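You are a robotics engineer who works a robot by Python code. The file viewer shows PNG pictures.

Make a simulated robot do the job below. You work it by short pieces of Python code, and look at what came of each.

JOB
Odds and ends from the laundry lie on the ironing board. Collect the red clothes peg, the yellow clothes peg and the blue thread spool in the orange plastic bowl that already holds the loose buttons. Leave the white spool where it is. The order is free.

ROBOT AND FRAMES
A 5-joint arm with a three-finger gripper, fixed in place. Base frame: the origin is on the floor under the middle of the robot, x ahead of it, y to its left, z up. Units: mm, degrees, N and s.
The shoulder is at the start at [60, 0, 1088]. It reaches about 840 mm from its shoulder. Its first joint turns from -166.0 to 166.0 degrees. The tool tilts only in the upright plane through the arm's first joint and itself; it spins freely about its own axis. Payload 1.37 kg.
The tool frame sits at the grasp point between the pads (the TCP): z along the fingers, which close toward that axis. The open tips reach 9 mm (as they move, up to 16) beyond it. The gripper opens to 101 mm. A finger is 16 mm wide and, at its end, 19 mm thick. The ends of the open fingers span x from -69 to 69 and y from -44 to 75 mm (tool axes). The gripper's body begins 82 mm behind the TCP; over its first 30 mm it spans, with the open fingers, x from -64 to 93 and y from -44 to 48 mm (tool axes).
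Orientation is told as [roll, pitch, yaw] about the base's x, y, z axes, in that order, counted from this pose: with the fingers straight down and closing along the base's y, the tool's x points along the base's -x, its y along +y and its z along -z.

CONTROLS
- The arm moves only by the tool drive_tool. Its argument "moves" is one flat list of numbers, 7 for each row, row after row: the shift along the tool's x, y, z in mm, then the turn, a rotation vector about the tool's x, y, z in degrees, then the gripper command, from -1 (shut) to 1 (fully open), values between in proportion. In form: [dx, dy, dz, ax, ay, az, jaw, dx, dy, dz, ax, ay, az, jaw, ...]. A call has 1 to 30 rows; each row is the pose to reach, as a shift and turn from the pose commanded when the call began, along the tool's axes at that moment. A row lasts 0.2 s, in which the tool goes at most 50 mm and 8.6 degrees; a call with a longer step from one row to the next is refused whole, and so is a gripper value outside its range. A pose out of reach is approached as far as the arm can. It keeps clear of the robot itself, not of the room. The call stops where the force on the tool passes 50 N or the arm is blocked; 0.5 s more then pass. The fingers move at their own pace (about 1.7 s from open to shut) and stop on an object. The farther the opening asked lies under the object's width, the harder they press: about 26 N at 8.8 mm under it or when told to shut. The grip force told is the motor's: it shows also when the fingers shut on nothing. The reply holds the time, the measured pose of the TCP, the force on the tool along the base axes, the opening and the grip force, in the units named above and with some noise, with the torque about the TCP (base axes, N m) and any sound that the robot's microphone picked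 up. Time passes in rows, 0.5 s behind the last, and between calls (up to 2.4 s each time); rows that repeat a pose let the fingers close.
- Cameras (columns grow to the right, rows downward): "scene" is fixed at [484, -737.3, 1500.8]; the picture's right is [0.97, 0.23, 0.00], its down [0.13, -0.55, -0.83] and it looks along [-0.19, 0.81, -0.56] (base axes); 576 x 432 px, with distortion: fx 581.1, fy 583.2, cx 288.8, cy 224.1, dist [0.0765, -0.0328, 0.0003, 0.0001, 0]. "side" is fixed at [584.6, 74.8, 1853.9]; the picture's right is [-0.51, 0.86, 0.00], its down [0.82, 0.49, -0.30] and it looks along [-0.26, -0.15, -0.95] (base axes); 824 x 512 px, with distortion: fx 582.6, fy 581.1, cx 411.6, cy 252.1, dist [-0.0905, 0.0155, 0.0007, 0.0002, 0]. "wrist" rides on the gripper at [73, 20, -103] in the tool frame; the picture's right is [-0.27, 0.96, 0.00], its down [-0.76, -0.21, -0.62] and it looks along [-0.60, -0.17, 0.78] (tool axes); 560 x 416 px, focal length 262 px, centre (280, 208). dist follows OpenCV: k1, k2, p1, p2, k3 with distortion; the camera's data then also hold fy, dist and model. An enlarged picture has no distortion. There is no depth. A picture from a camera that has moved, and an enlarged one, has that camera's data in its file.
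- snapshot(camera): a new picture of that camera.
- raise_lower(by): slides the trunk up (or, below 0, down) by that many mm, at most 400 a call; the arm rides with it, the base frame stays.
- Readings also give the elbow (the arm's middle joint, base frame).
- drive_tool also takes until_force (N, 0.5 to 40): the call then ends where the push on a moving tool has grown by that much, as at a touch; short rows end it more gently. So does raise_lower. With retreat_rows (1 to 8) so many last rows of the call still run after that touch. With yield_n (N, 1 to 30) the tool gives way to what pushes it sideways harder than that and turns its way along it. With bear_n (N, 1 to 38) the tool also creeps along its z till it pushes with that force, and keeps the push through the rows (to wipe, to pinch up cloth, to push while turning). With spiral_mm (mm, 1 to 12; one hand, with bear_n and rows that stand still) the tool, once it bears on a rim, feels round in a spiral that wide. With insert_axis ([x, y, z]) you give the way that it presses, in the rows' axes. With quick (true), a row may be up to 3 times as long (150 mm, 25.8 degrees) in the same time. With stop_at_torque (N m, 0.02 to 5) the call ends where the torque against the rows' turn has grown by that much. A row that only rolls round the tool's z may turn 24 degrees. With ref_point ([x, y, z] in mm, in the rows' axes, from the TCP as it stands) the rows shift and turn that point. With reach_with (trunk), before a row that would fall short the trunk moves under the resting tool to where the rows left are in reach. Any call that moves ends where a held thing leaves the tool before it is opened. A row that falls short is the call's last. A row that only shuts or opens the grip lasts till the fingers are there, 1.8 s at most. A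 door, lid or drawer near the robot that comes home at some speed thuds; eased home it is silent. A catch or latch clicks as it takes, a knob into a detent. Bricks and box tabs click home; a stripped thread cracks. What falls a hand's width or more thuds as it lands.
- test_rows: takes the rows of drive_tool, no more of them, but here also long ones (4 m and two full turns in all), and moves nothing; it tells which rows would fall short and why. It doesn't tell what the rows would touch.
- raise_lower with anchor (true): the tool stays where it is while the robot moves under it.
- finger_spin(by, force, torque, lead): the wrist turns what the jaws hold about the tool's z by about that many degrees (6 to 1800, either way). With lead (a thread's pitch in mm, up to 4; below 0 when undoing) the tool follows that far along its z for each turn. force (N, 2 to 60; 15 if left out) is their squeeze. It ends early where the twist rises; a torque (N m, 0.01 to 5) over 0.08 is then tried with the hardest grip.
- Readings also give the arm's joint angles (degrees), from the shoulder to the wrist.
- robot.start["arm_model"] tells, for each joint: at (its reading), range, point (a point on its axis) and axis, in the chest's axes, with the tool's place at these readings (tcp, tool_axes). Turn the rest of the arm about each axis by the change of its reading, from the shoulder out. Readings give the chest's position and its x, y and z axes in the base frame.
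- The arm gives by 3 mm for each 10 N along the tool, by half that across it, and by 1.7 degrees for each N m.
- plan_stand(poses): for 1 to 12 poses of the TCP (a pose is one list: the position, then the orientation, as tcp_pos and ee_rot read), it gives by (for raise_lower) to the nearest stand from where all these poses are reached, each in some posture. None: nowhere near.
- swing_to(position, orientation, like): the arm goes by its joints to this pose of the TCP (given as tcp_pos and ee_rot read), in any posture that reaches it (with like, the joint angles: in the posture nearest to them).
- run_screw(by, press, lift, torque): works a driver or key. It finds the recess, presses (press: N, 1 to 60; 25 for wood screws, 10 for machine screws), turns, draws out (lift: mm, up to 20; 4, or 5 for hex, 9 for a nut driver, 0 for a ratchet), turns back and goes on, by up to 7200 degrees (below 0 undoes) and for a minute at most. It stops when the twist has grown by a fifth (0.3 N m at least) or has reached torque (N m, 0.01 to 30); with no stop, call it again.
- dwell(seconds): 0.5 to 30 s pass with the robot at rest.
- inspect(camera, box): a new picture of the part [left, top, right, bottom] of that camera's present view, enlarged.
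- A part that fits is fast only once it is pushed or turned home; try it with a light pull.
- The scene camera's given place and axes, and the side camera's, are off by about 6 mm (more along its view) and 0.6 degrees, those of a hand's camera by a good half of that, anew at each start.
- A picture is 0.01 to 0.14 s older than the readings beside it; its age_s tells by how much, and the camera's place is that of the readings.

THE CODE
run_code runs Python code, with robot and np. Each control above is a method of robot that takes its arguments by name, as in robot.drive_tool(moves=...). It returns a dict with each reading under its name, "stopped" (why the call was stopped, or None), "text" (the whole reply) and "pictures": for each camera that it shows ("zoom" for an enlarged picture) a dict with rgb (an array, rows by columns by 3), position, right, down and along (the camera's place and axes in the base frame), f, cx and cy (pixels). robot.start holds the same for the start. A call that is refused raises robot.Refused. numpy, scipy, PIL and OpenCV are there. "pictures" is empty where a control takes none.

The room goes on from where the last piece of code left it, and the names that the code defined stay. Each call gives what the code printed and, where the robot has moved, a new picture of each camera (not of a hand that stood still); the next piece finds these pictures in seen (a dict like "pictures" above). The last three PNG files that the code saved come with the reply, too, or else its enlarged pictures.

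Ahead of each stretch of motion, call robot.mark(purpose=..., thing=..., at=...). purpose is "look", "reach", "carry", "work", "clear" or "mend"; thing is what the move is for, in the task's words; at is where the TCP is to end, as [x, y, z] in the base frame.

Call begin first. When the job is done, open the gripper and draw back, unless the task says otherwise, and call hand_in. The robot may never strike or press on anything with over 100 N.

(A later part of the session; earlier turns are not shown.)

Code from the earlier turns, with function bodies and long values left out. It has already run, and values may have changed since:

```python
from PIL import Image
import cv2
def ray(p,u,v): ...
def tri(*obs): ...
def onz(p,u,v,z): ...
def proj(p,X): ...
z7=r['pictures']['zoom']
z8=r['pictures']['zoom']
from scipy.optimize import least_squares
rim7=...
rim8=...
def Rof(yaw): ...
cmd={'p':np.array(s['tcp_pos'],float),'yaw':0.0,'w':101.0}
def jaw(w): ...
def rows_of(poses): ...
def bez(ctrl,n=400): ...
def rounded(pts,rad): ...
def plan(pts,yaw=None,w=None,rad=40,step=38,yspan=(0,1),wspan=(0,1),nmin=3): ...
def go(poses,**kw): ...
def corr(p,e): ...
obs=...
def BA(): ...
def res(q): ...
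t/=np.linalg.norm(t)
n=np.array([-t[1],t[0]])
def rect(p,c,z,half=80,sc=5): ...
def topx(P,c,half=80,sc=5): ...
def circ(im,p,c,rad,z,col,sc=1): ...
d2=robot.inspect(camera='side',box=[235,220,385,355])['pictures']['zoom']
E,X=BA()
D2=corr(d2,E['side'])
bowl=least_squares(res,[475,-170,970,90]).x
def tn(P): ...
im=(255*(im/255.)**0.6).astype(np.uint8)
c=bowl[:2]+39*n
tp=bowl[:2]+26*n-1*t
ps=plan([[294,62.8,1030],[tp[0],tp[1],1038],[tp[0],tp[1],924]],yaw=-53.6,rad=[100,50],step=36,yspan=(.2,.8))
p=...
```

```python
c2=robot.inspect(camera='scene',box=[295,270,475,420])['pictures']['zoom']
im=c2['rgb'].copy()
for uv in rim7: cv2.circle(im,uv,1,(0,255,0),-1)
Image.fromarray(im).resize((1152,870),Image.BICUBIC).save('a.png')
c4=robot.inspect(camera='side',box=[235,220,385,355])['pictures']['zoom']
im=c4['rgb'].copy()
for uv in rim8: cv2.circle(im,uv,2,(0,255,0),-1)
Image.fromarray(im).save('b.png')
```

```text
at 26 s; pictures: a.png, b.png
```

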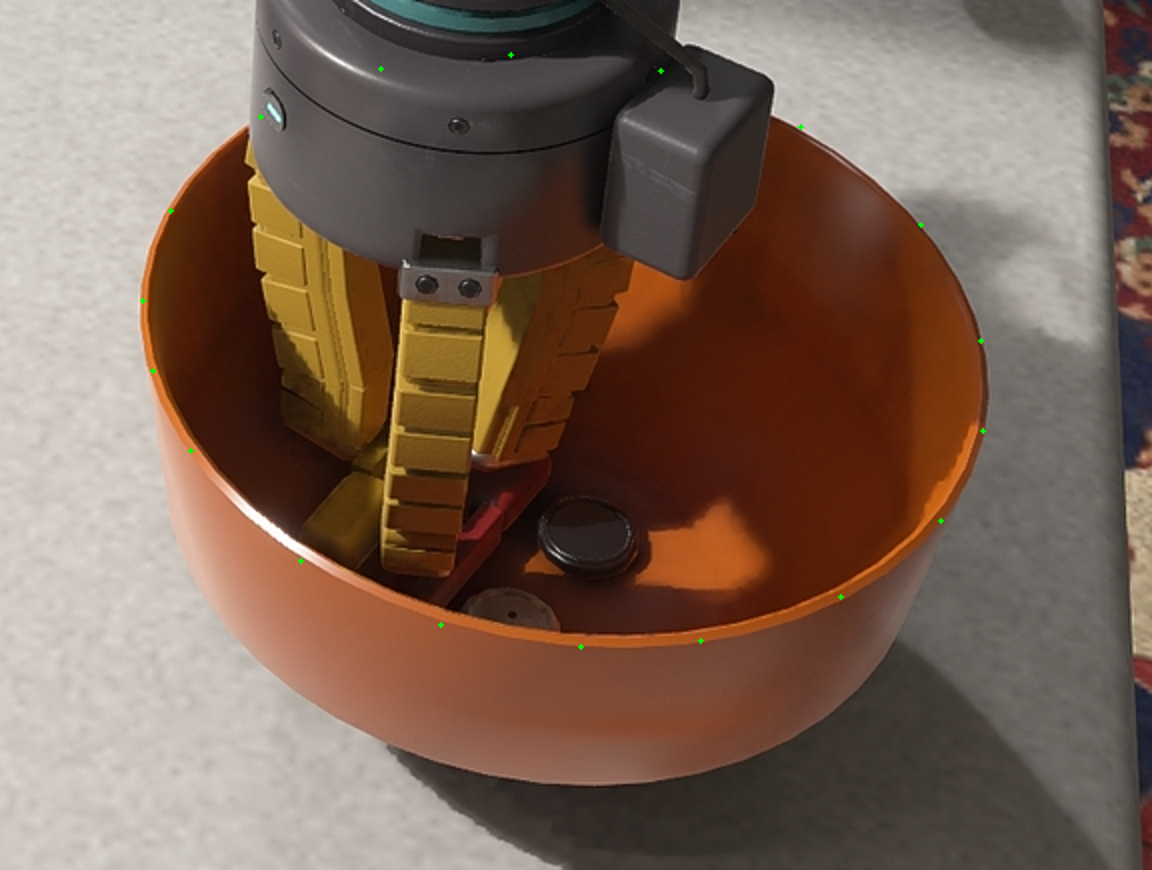

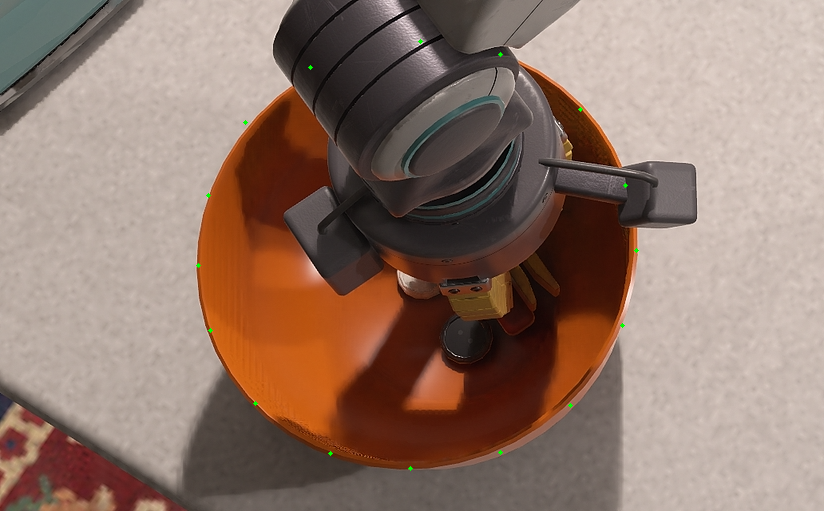

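```python
p=cmd['p']+[0,0,-3]
robot.mark(purpose='clear',thing='yellow clothes peg',at=[float(a) for a in p])
r=go([(p,cmd['yaw'],9),(p,cmd['yaw'],29)])
c1=robot.inspect(camera='wrist',box=[170,60,430,260])['pictures']['zoom']
c2=robot.inspect(camera='scene',box=[305,305,415,390])['pictures']['zoom']
```

```text
clock: 27.2
tcp_pos: [450.4, -158.5, 921.9]
ee_rot: [0.0, -0.1, -53.5]
force: [-0.9, 0.1, 1.1]
ft_torque: [-0.01, 0.0, 0.02]
grip_width: 28.4
grip_force: 3.4
joint angles: [22.1, 27.1, 0.0, 97.6, 0.0, 55.2, 31.5]
elbow: [233.6, -69.5, 1273.3]
joints allow a turn about the tool's z of: [140.0, -200.0]
trunk travel left (down, up): [-387.0, 203.0]
chest position: [0.1, 0.6, 992.6]
chest axes: [[1.0, 0.0, 0.0001], [0.0, 1.0, -0.0003], [-0.0001, 0.0003, 1.0]]
cmd {'p': array([ 451.40441617, -158.71771415,  921.        ]), 'yaw': np.float64(-53.6), 'w': 29}
at 27 s; pictures: scene, wrist, side, 071_zoom.png, 072_zoom.png
```

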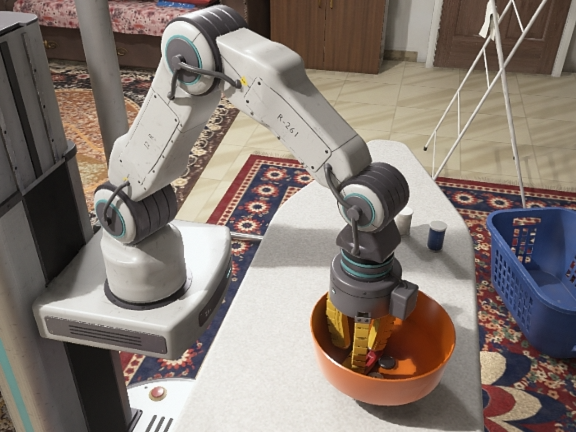

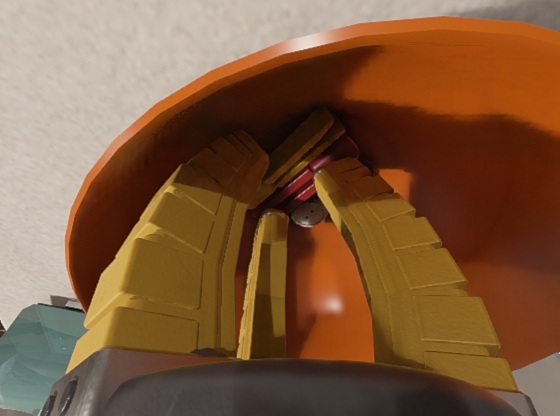

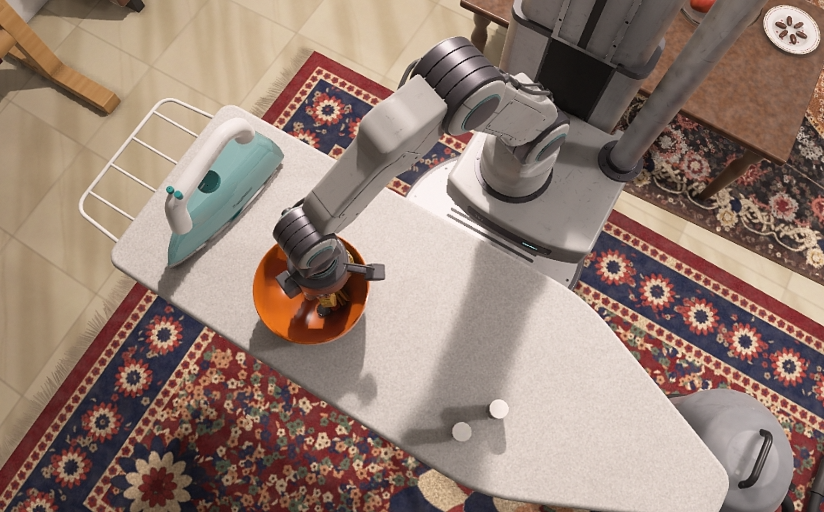

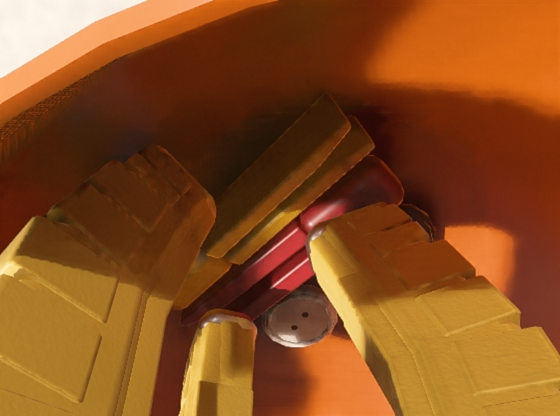

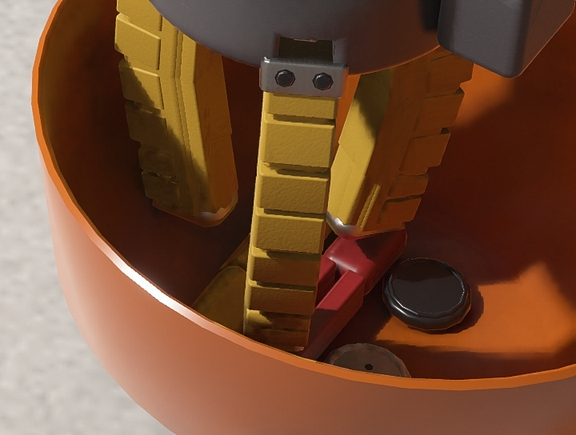

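```python
gb=X['blue'][:2]
robot.mark(purpose='reach',thing='blue thread spool',at=[float(gb[0]),float(gb[1]),925])
ps=plan([[454,-159,1036],[gb[0],gb[1],1030],[gb[0],gb[1],968]],yaw=-10,w=58,rad=[45,58],step=42,yspan=(.25,.9),wspan=(.3,.7))
r=go(ps)
f1=robot.inspect(camera='wrist',box=[190,60,410,260])['pictures']['zoom']
f2=robot.inspect(camera='side',box=[235,220,385,355])['pictures']['zoom']
f3=robot.inspect(camera='scene',box=[375,165,495,260])['pictures']['zoom']
```

```text
clock: 30.9
tcp_pos: [546.3, 148.7, 968.6]
ee_rot: [-0.1, 0.3, -9.8]
force: [0.7, 0.3, 1.1]
ft_torque: [0.0, -0.04, -0.01]
grip_width: 55.6
grip_force: 3.4
joint angles: [-16.9, 40.0, 0.0, 62.9, 0.0, 77.2, 26.8]
elbow: [295.4, 69.5, 1225.7]
joints allow a turn about the tool's z of: [140.0, -200.0]
trunk travel left (down, up): [-387.0, 203.0]
chest position: [0.5, 1.4, 993.2]
chest axes: [[1.0, 0.0, -0.0002], [0.0, 1.0, -0.0011], [0.0002, 0.0011, 1.0]]
cmd {'p': array([546.18302876, 146.19577591, 968.        ]), 'yaw': np.float64(-10.0), 'w': np.float64(58.0)}
at 31 s; pictures: scene, wrist, side, 075_zoom.png, 076_zoom.png, 077_zoom.png
```

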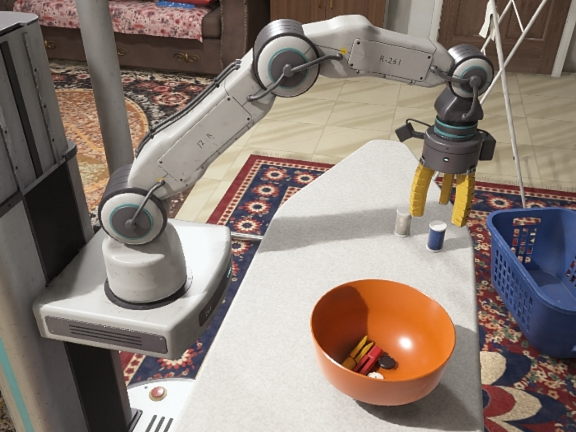

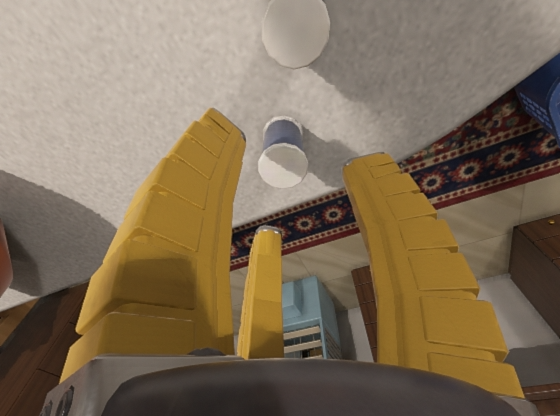

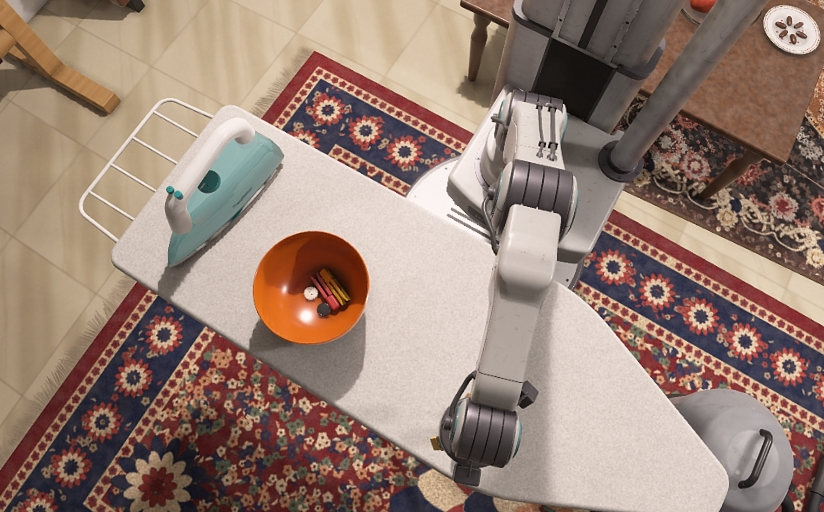

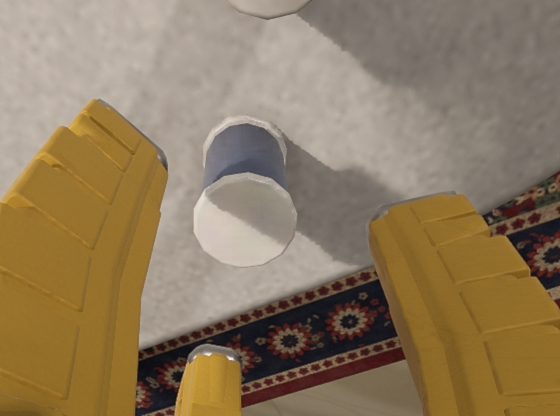

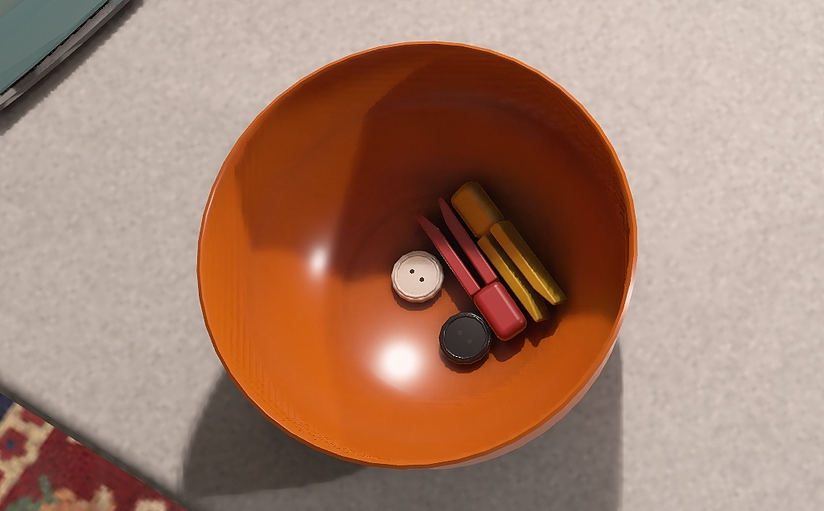

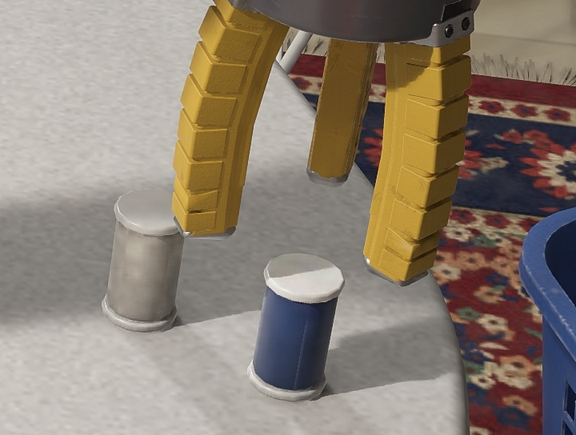

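```python
F1=corr(f1,E['wrist'])
edge=[(247,173),(272,179),(291,196),(297,219),(289,246),(268,263),(240,267),(214,258),(198,240),(193,215),(202,190),(222,177)]
for z in (930,932,934,936):
    P=np.array([onz(F1,*uv,z) for uv in edge])
    q=least_squares(lambda q:np.hypot(P[:,0]-q[0],P[:,1]-q[1])-q[2],[546,146,15]).x;print(z,q)
uv=proj(F1,[q[0],q[1],936]);print(uv)
obs['blue'].append(('wrist',f1,*uv));obs['white'].append(('wrist',seen['wrist'],296,31.5))
E,X=BA()
Z7=corr(z7,E['scene']);Z8=corr(z8,E['side']);F2=corr(f2,E['side'])
bowl=least_squares(res,[475,-170,970,90]).x;print(bowl)
bw=onz(F2,417,275,894);bb=onz(F2,465,336,894);print(tn(bw),tn(bb))
sp=bowl[:2]-29.5*n+6*t;print(sp,np.linalg.norm(sp-bw[:2]),np.linalg.norm(sp-bb[:2]))
im=rect(F2,bowl,892);im=(255*(im/255.)**0.7).astype(np.uint8)
for a in range(0,360,10): cv2.circle(im,topx(bowl[:2]+45*np.array([np.cos(np.radians(a)),np.sin(np.radians(a))]),bowl),1,(0,255,0),-1)
cv2.circle(im,topx(sp,bowl),75,(0,0,255),1)
Image.fromarray(im).save('a.png');print(f1['position'])
```

```text
930 [547.96530421 145.96981945  15.46116319]
932 [546.95414963 146.42400524  15.2433148 ]
934 [545.91771657 146.89893054  15.00268597]
936 [544.84096259 147.368418    14.7807353 ]
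[244.88400306 222.55665018]
cost 11.106681841811211 46
scene [ 1.6  -1.28  3.84  0.21  0.03  0.02]
side [ 0.99  1.1  -8.05 -0.08  0.2   0.02]
wrist [-2.52 -0.8   0.59 -0.25 -0.19  0.05]
blue [546.6 146.3 932.8] [1.3 1.4 2.8]
white [487.6 179.7 933.3] [1.2 1.3 2.9]
ra [ 322.1 -145.9  895.1] [1.3 1.9 2.8]
rb [ 334.6 -146.4  895.3] [1.3 1.9 2.8]
rj [337.5 -99.9 894.4] [1.3 1.6 2.9]
rk [328.8 -99.9 895.3] [1.3 1.6 2.9]
ya [286.6 102.  895.9] [1.1 1.4 3.1]
yb [299.   99.4 896.3] [1.1 1.5 3. ]
bw [ 473.5 -182.3  895.7] [1.6 1.9 2.7]
bb [ 487.8 -149.7  893.2] [1.6 1.8 2.7]
[ 475.76200106 -168.79502329  974.91152496   92.04316798]
[-13.9  -6.4] [22.5 -4.3]
[ 505.19637721 -175.10909496] 30.453826359368648 30.126880516710642
[ 477.2  180.8 1070.4]
at 31 s; pictures: a.png
```

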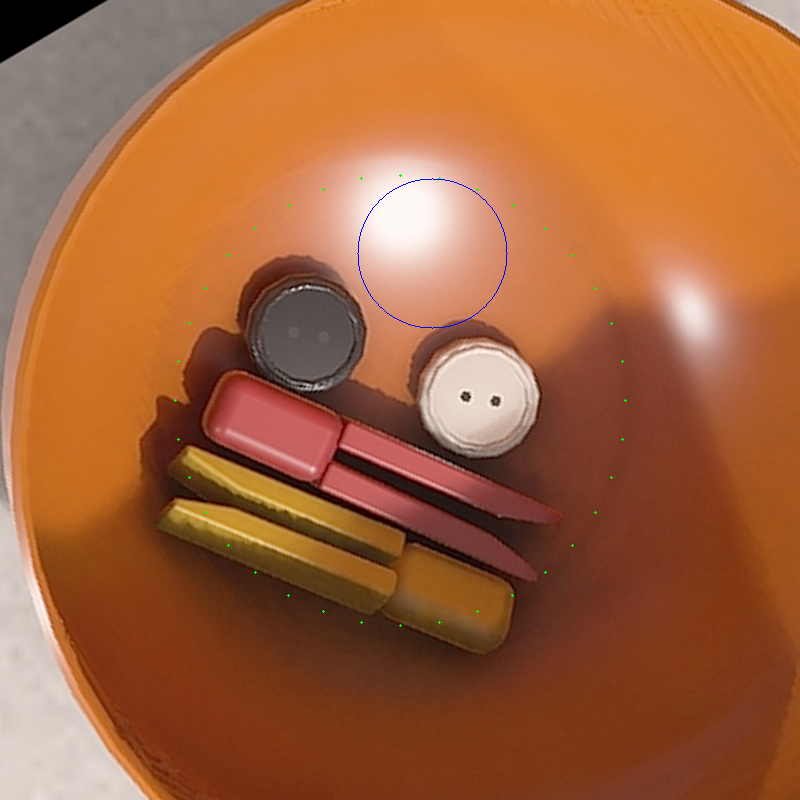

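```python
robot.mark(purpose='reach',thing='blue thread spool',at=[546.6,146.3,924])
p=np.array([546.7,144.1,923.5])
r=go(plan([p],step=14)+[(p,cmd['yaw'],19)])
g1=robot.inspect(camera='wrist',box=[190,95,410,260])['pictures']['zoom']
g3=robot.inspect(camera='scene',box=[375,165,495,260])['pictures']['zoom']
```

```text
clock: 33.4
tcp_pos: [547.1, 144.9, 924.7]
ee_rot: [-0.1, -0.2, -9.9]
force: [-0.3, 0.0, 2.6]
ft_torque: [0.02, 0.0, -0.04]
grip_width: 23.3
grip_force: 19.2
joint angles: [-16.5, 41.2, 0.0, 70.3, 0.0, 68.3, 26.4]
elbow: [299.2, 71.0, 1219.6]
joints allow a turn about the tool's z of: [140.0, -190.0]
trunk travel left (down, up): [-387.0, 203.0]
chest position: [0.4, 1.3, 993.3]
chest axes: [[1.0, 0.0, -0.0001], [0.0, 1.0, -0.0011], [0.0001, 0.0011, 1.0]]
cmd {'p': array([546.7, 144.1, 923.5]), 'yaw': np.float64(-10.0), 'w': 19}
at 33 s; pictures: scene, wrist, side, 080_zoom.png, 081_zoom.png
```

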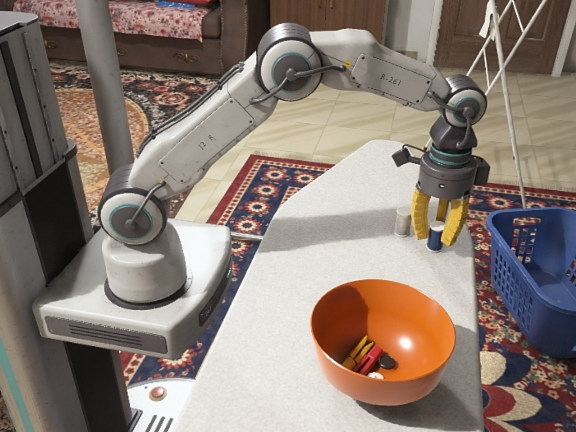

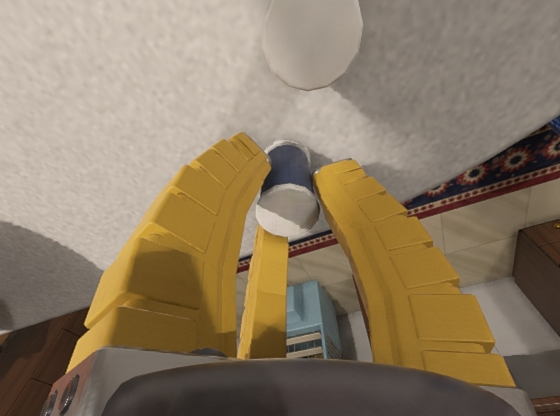

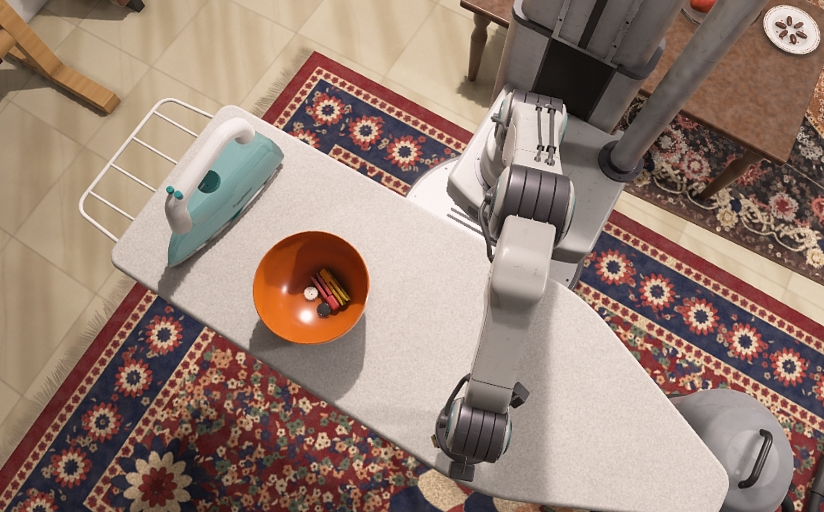

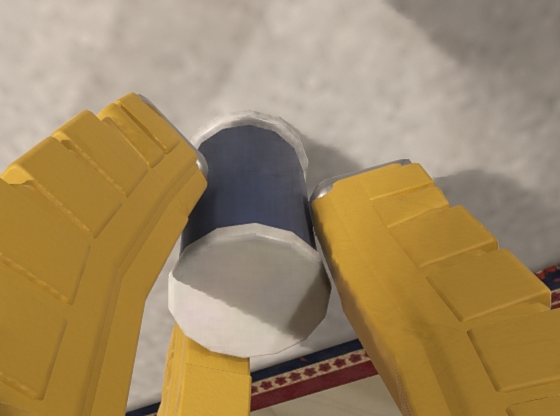

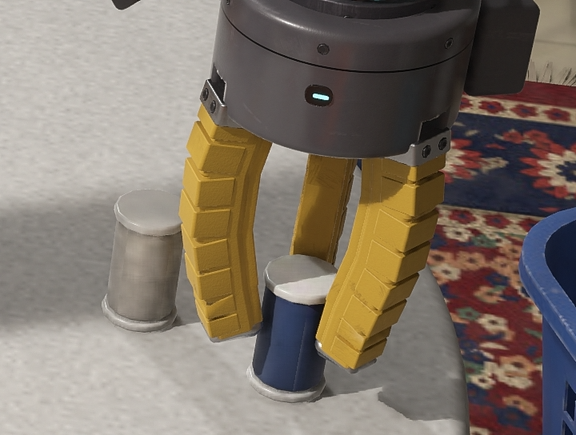

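```python
robot.mark(purpose='carry',thing='blue thread spool',at=[float(sp[0]),float(sp[1]),928])
ps=plan([[546.7,143,1048],[sp[0]+.5,sp[1],1058],[sp[0]+.5,sp[1],945]],yaw=-45,rad=[90,50],step=38,yspan=(.25,.85))
r=go(ps)
h1=robot.inspect(camera='wrist',box=[170,60,430,260])['pictures']['zoom']
h2=robot.inspect(camera='scene',box=[340,305,450,390])['pictures']['zoom']
h3=robot.inspect(camera='side',box=[235,220,385,355])['pictures']['zoom']
```

```text
clock: 38.5
tcp_pos: [504.3, -174.6, 947.3]
ee_rot: [-0.1, 0.3, -44.7]
force: [0.2, -0.1, 0.3]
ft_torque: [-0.02, 0.0, 0.02]
grip_width: 23.0
grip_force: 18.0
joint angles: [21.5, 34.9, 0.0, 77.6, 0.0, 67.8, 23.3]
elbow: [265.1, -85.3, 1244.5]
joints allow a turn about the tool's z of: [140.0, -190.0]
trunk travel left (down, up): [-387.0, 203.0]
chest position: [1.1, 1.1, 990.8]
chest axes: [[1.0, 0.0, -0.0001], [0.0, 1.0, -0.0002], [0.0001, 0.0002, 1.0]]
cmd {'p': array([ 505.69637721, -175.10909496,  945.        ]), 'yaw': np.float64(-45.0), 'w': np.float64(19.0)}
at 39 s; pictures: scene, wrist, side, 084_zoom.png, 085_zoom.png, 086_zoom.png
```

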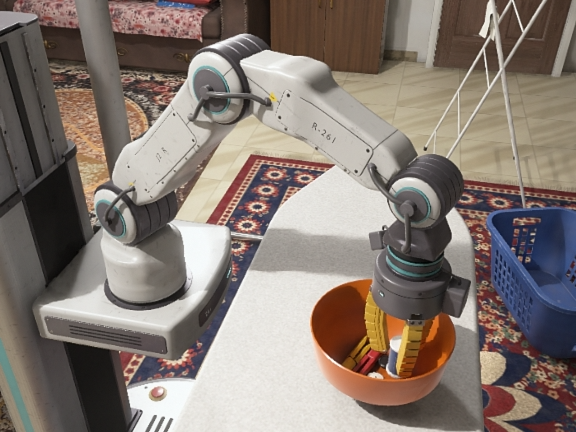

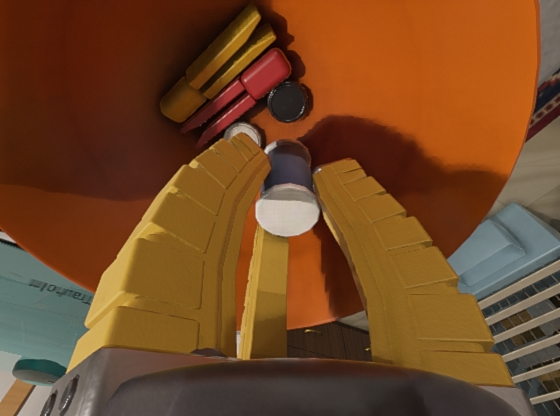

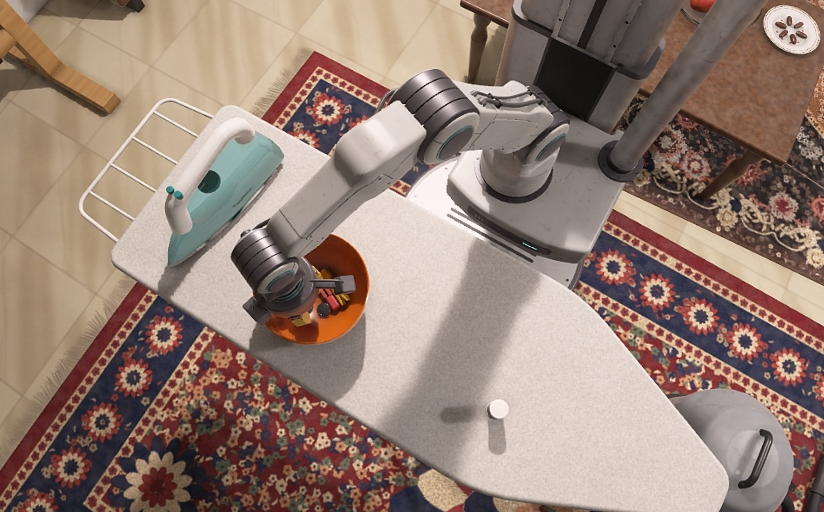

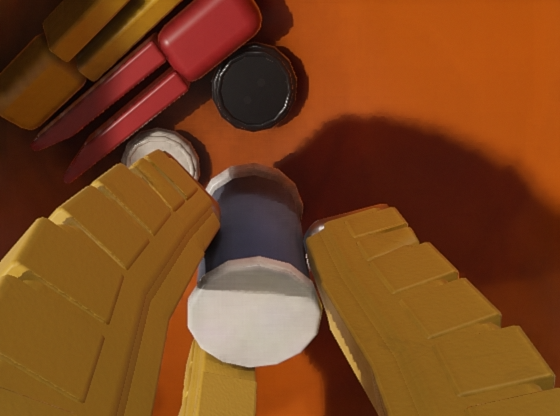

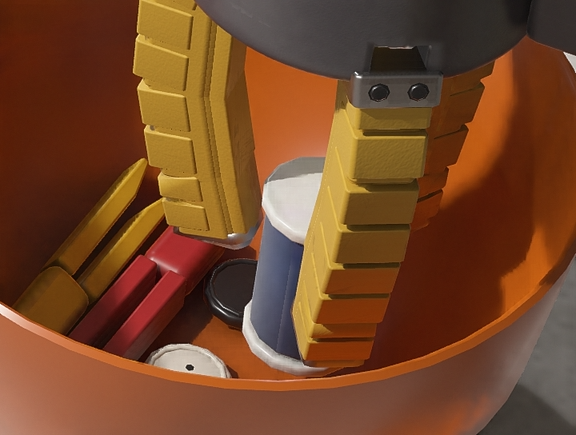

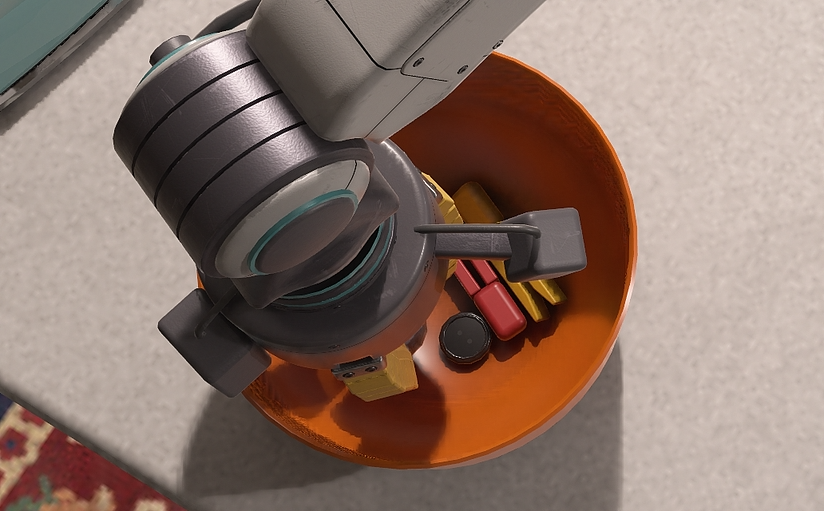

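```python
H1=corr(h1,E['wrist'])
def fitc(p,pts,z,rad):
    P=np.array([onz(p,*uv,z) for uv in pts]);c0=P.mean(0)[:2]+0.5*rad*p['along'][:2]/np.linalg.norm(p['along'][:2])
    f=least_squares(lambda q:np.hypot(P[:,0]-q[0],P[:,1]-q[1])-rad,c0);return f.x.round(1),f.fun.round(1)
zc=h1['position'][2]-103;print(h1['position'])
print('black',onz(H1,254,88,893.5),bb)
print('white',fitc(H1,[(122,163),(130,141),(155,128),(183,136),(198,158),(197,180)],893,12),bw)
print('spool top',fitc(H1,[(256,257),(291,264),(314,286),(321,318),(306,351),(272,366),(231,364),(198,343),(187,310),(196,282),(222,262)],zc+8.5,15))
print('spool foot',fitc(H1,[(206,190),(224,170),(250,164),(277,169),(296,186),(303,208)],zc-38,15))
```

```text
[ 467.  -108.8 1048.8]
black [ 490.4 -147.4  893.5] [ 488.7 -149.9  894. ]
white (array([ 477.9, -181.5]), array([-0.4, -0.4,  0.1,  0.2, -0.2, -0.6])) [ 476.1 -184.1  894. ]
spool top (array([ 505.4, -174.7]), array([ 0.6,  0.7,  0. , -0.2,  1.2,  1.1,  0.7,  0.2,  0. ,  0.6,  1. ]))
spool foot (array([ 505.2, -174.3]), array([-0.3,  0.2, -0.1,  0.1, -0.1, -0.1]))
at 39 s; pictures: none, as the robot has not moved
```

```python
q=cmd['p'][:2]+[1.8,1.3]
robot.mark(purpose='carry',thing='blue thread spool',at=[float(q[0]),float(q[1]),928])
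ps=[(np.r_[q,z],cmd['yaw'],19) for z in [940.5,936,933]+list(np.arange(931.5,921,-1.0))]
r=go(ps,until_force=2.0)
h1=robot.inspect(camera='wrist',box=[170,60,430,260])['pictures']['zoom']
h2=robot.inspect(camera='scene',box=[340,305,450,390])['pictures']['zoom']
```

```text
clock: 41.0
tcp_pos: [506.6, -172.1, 928.3]
ee_rot: [-0.1, 0.3, -44.7]
force: [0.1, 0.0, 1.1]
ft_torque: [-0.02, 0.0, 0.03]
grip_width: 23.4
grip_force: 17.8
joint angles: [21.2, 36.1, 0.0, 79.3, 0.0, 64.9, 23.6]
elbow: [272.0, -84.3, 1237.6]
joints allow a turn about the tool's z of: [140.0, -190.0]
trunk travel left (down, up): [-387.0, 203.0]
chest position: [1.1, 1.1, 990.8]
chest axes: [[1.0, 0.0, -0.0001], [0.0, 1.0, -0.0002], [0.0001, 0.0002, 1.0]]
stopped in row 10: the force on the tool changed by as much as was asked; the commanded pose now lies on the row's line, as far along as the tool got
cmd {'p': array([ 506.6, -172.1,  928.3]), 'yaw': -44.7, 'w': 19}
at 41 s; pictures: scene, wrist, side, 089_zoom.png, 090_zoom.png
```

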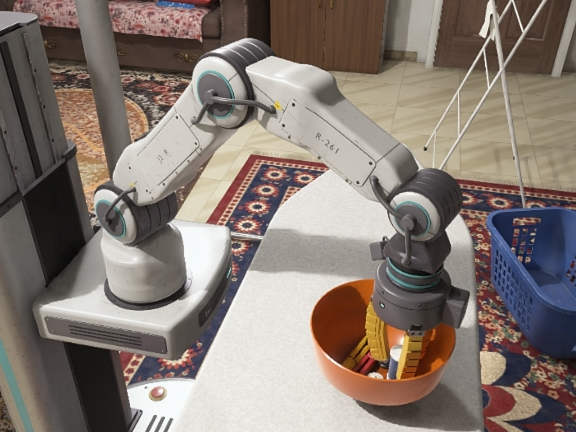

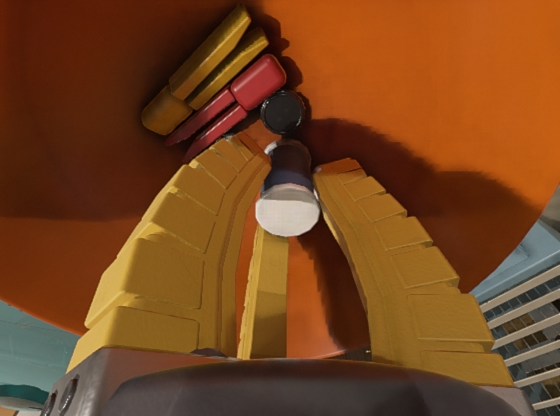

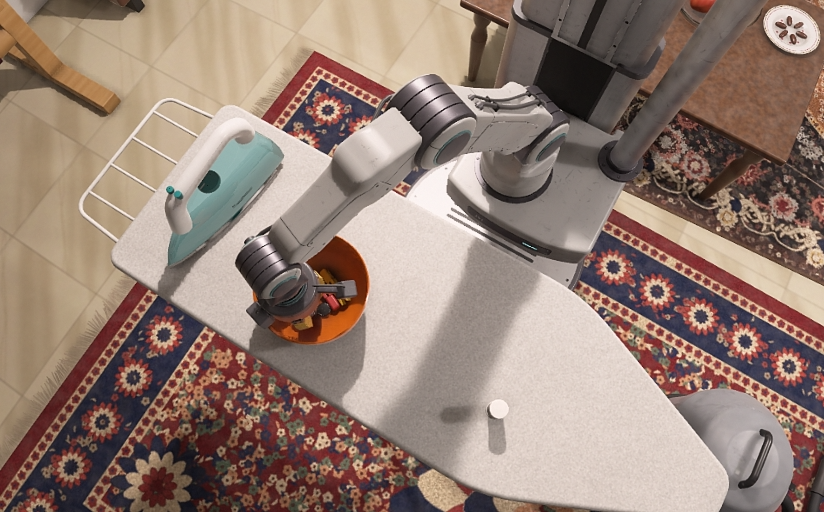

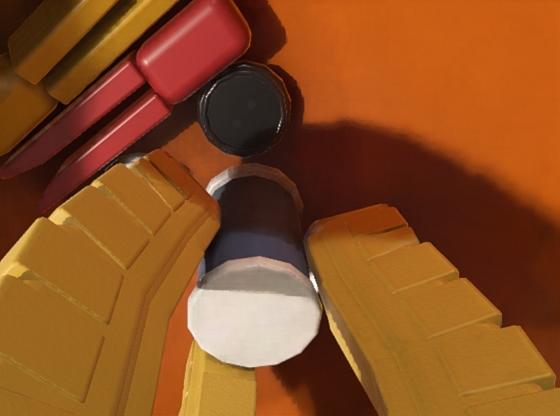

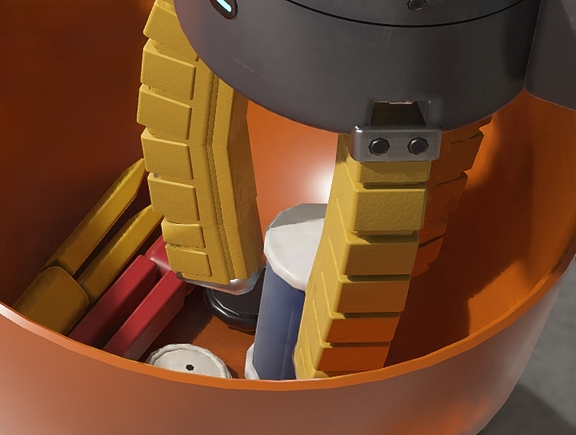

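```python
p0=cmd['p'].copy();end=[455,-95,1130]
robot.mark(purpose='clear',thing='blue thread spool',at=end)
r=go([(p0,cmd['yaw'],41)])
ps=plan([[p0[0],p0[1],1070],end],w=101,rad=55,step=34,wspan=(.45,.8))
ps=[(p,y,max(w,41 if i<1 else 46)) for i,(p,y,w) in enumerate(ps)]
r=go(ps)
k1=robot.inspect(camera='scene',box=[295,270,475,420])['pictures']['zoom']
k2=robot.inspect(camera='side',box=[235,220,385,355])['pictures']['zoom']
k3=robot.inspect(camera='scene',box=[370,190,470,265])['pictures']['zoom']
```

```text
clock: 41.9
tcp_pos: [506.8, -171.9, 928.3]
ee_rot: [-0.1, 0.3, -44.7]
force: [0.2, 0.6, 0.8]
mean force: [-0.11, -0.15, -0.13]
ft_torque: [0.01, -0.04, -0.01]
grip_width: 40.6
grip_force: 3.1
joint angles: [21.2, 36.1, 0.0, 79.3, 0.0, 64.9, 23.6]
elbow: [272.0, -84.3, 1237.6]
joints allow a turn about the tool's z of: [140.0, -190.0]
trunk travel left (down, up): [-387.0, 203.0]
chest position: [1.1, 1.1, 990.8]
chest axes: [[1.0, 0.0, -0.0001], [0.0, 1.0, -0.0002], [0.0001, 0.0002, 1.0]]
cmd {'p': array([ 506.6, -172.1,  928.3]), 'yaw': -44.7, 'w': 41}
clock: 44.6
tcp_pos: [454.6, -94.8, 1130.2]
ee_rot: [0.1, -0.3, -44.8]
force: [0.7, -0.4, 1.0]
ft_torque: [0.0, 0.02, 0.0]
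grip_width: 98.8
grip_force: 0.0
joint angles: [13.5, 20.0, 0.0, 63.1, 0.0, 96.7, 31.3]
elbow: [206.6, -36.4, 1294.0]
joints allow a turn about the tool's z of: [140.0, -200.0]
trunk travel left (down, up): [-387.0, 203.0]
chest position: [0.9, 1.3, 990.8]
chest axes: [[1.0, 0.0, 0.0001], [0.0, 1.0, -0.0004], [-0.0001, 0.0004, 1.0]]
cmd {'p': array([ 455.,  -95., 1130.]), 'yaw': np.float64(-44.7), 'w': np.float64(101.0)}
at 45 s; pictures: scene, wrist, side, 094_zoom.png, 095_zoom.png, 096_zoom.png
```

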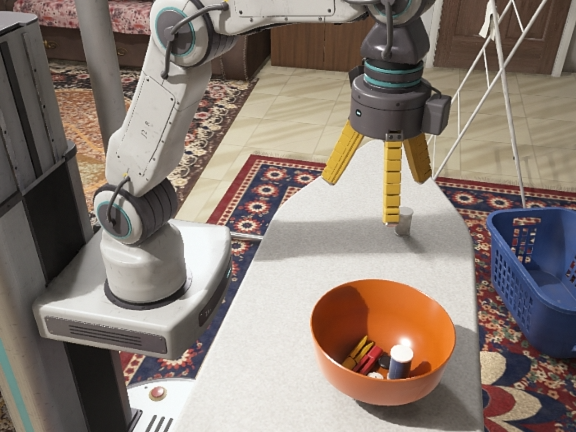

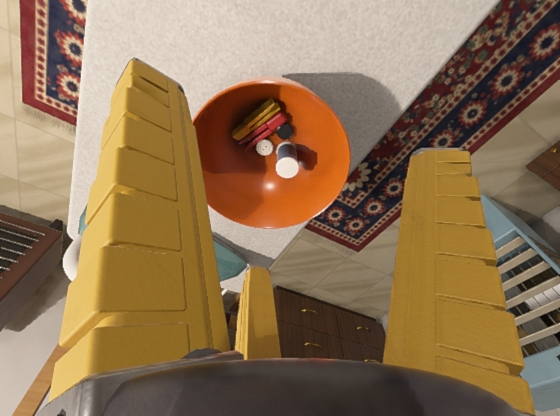

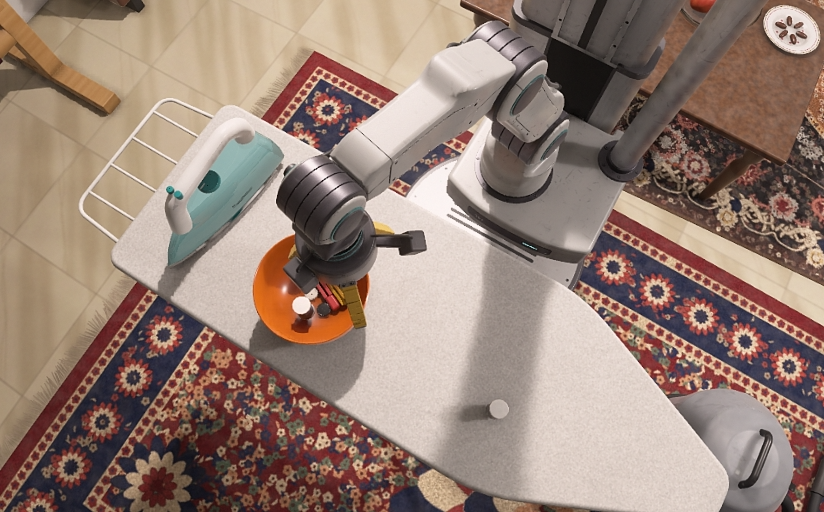

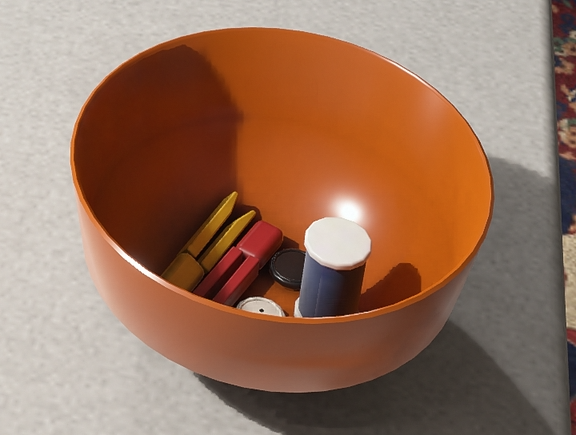

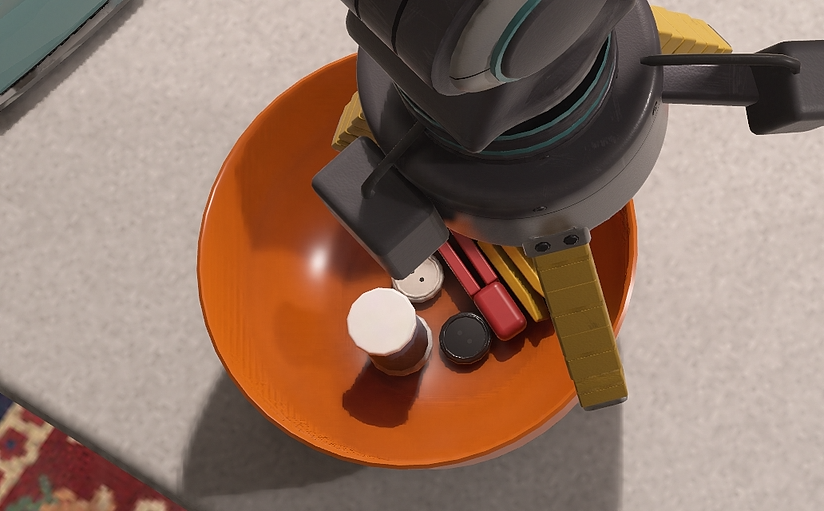

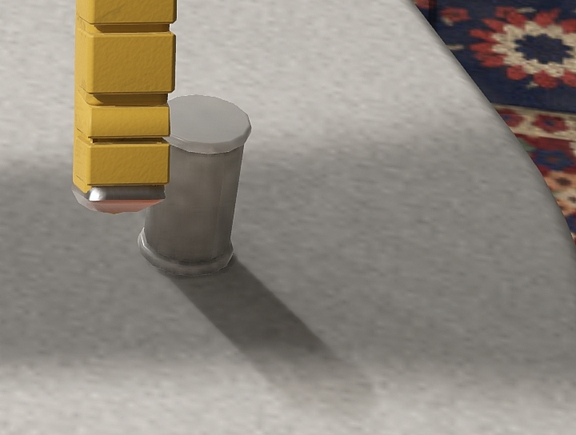

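Request:
hand_in()

```text
Handed in.
```

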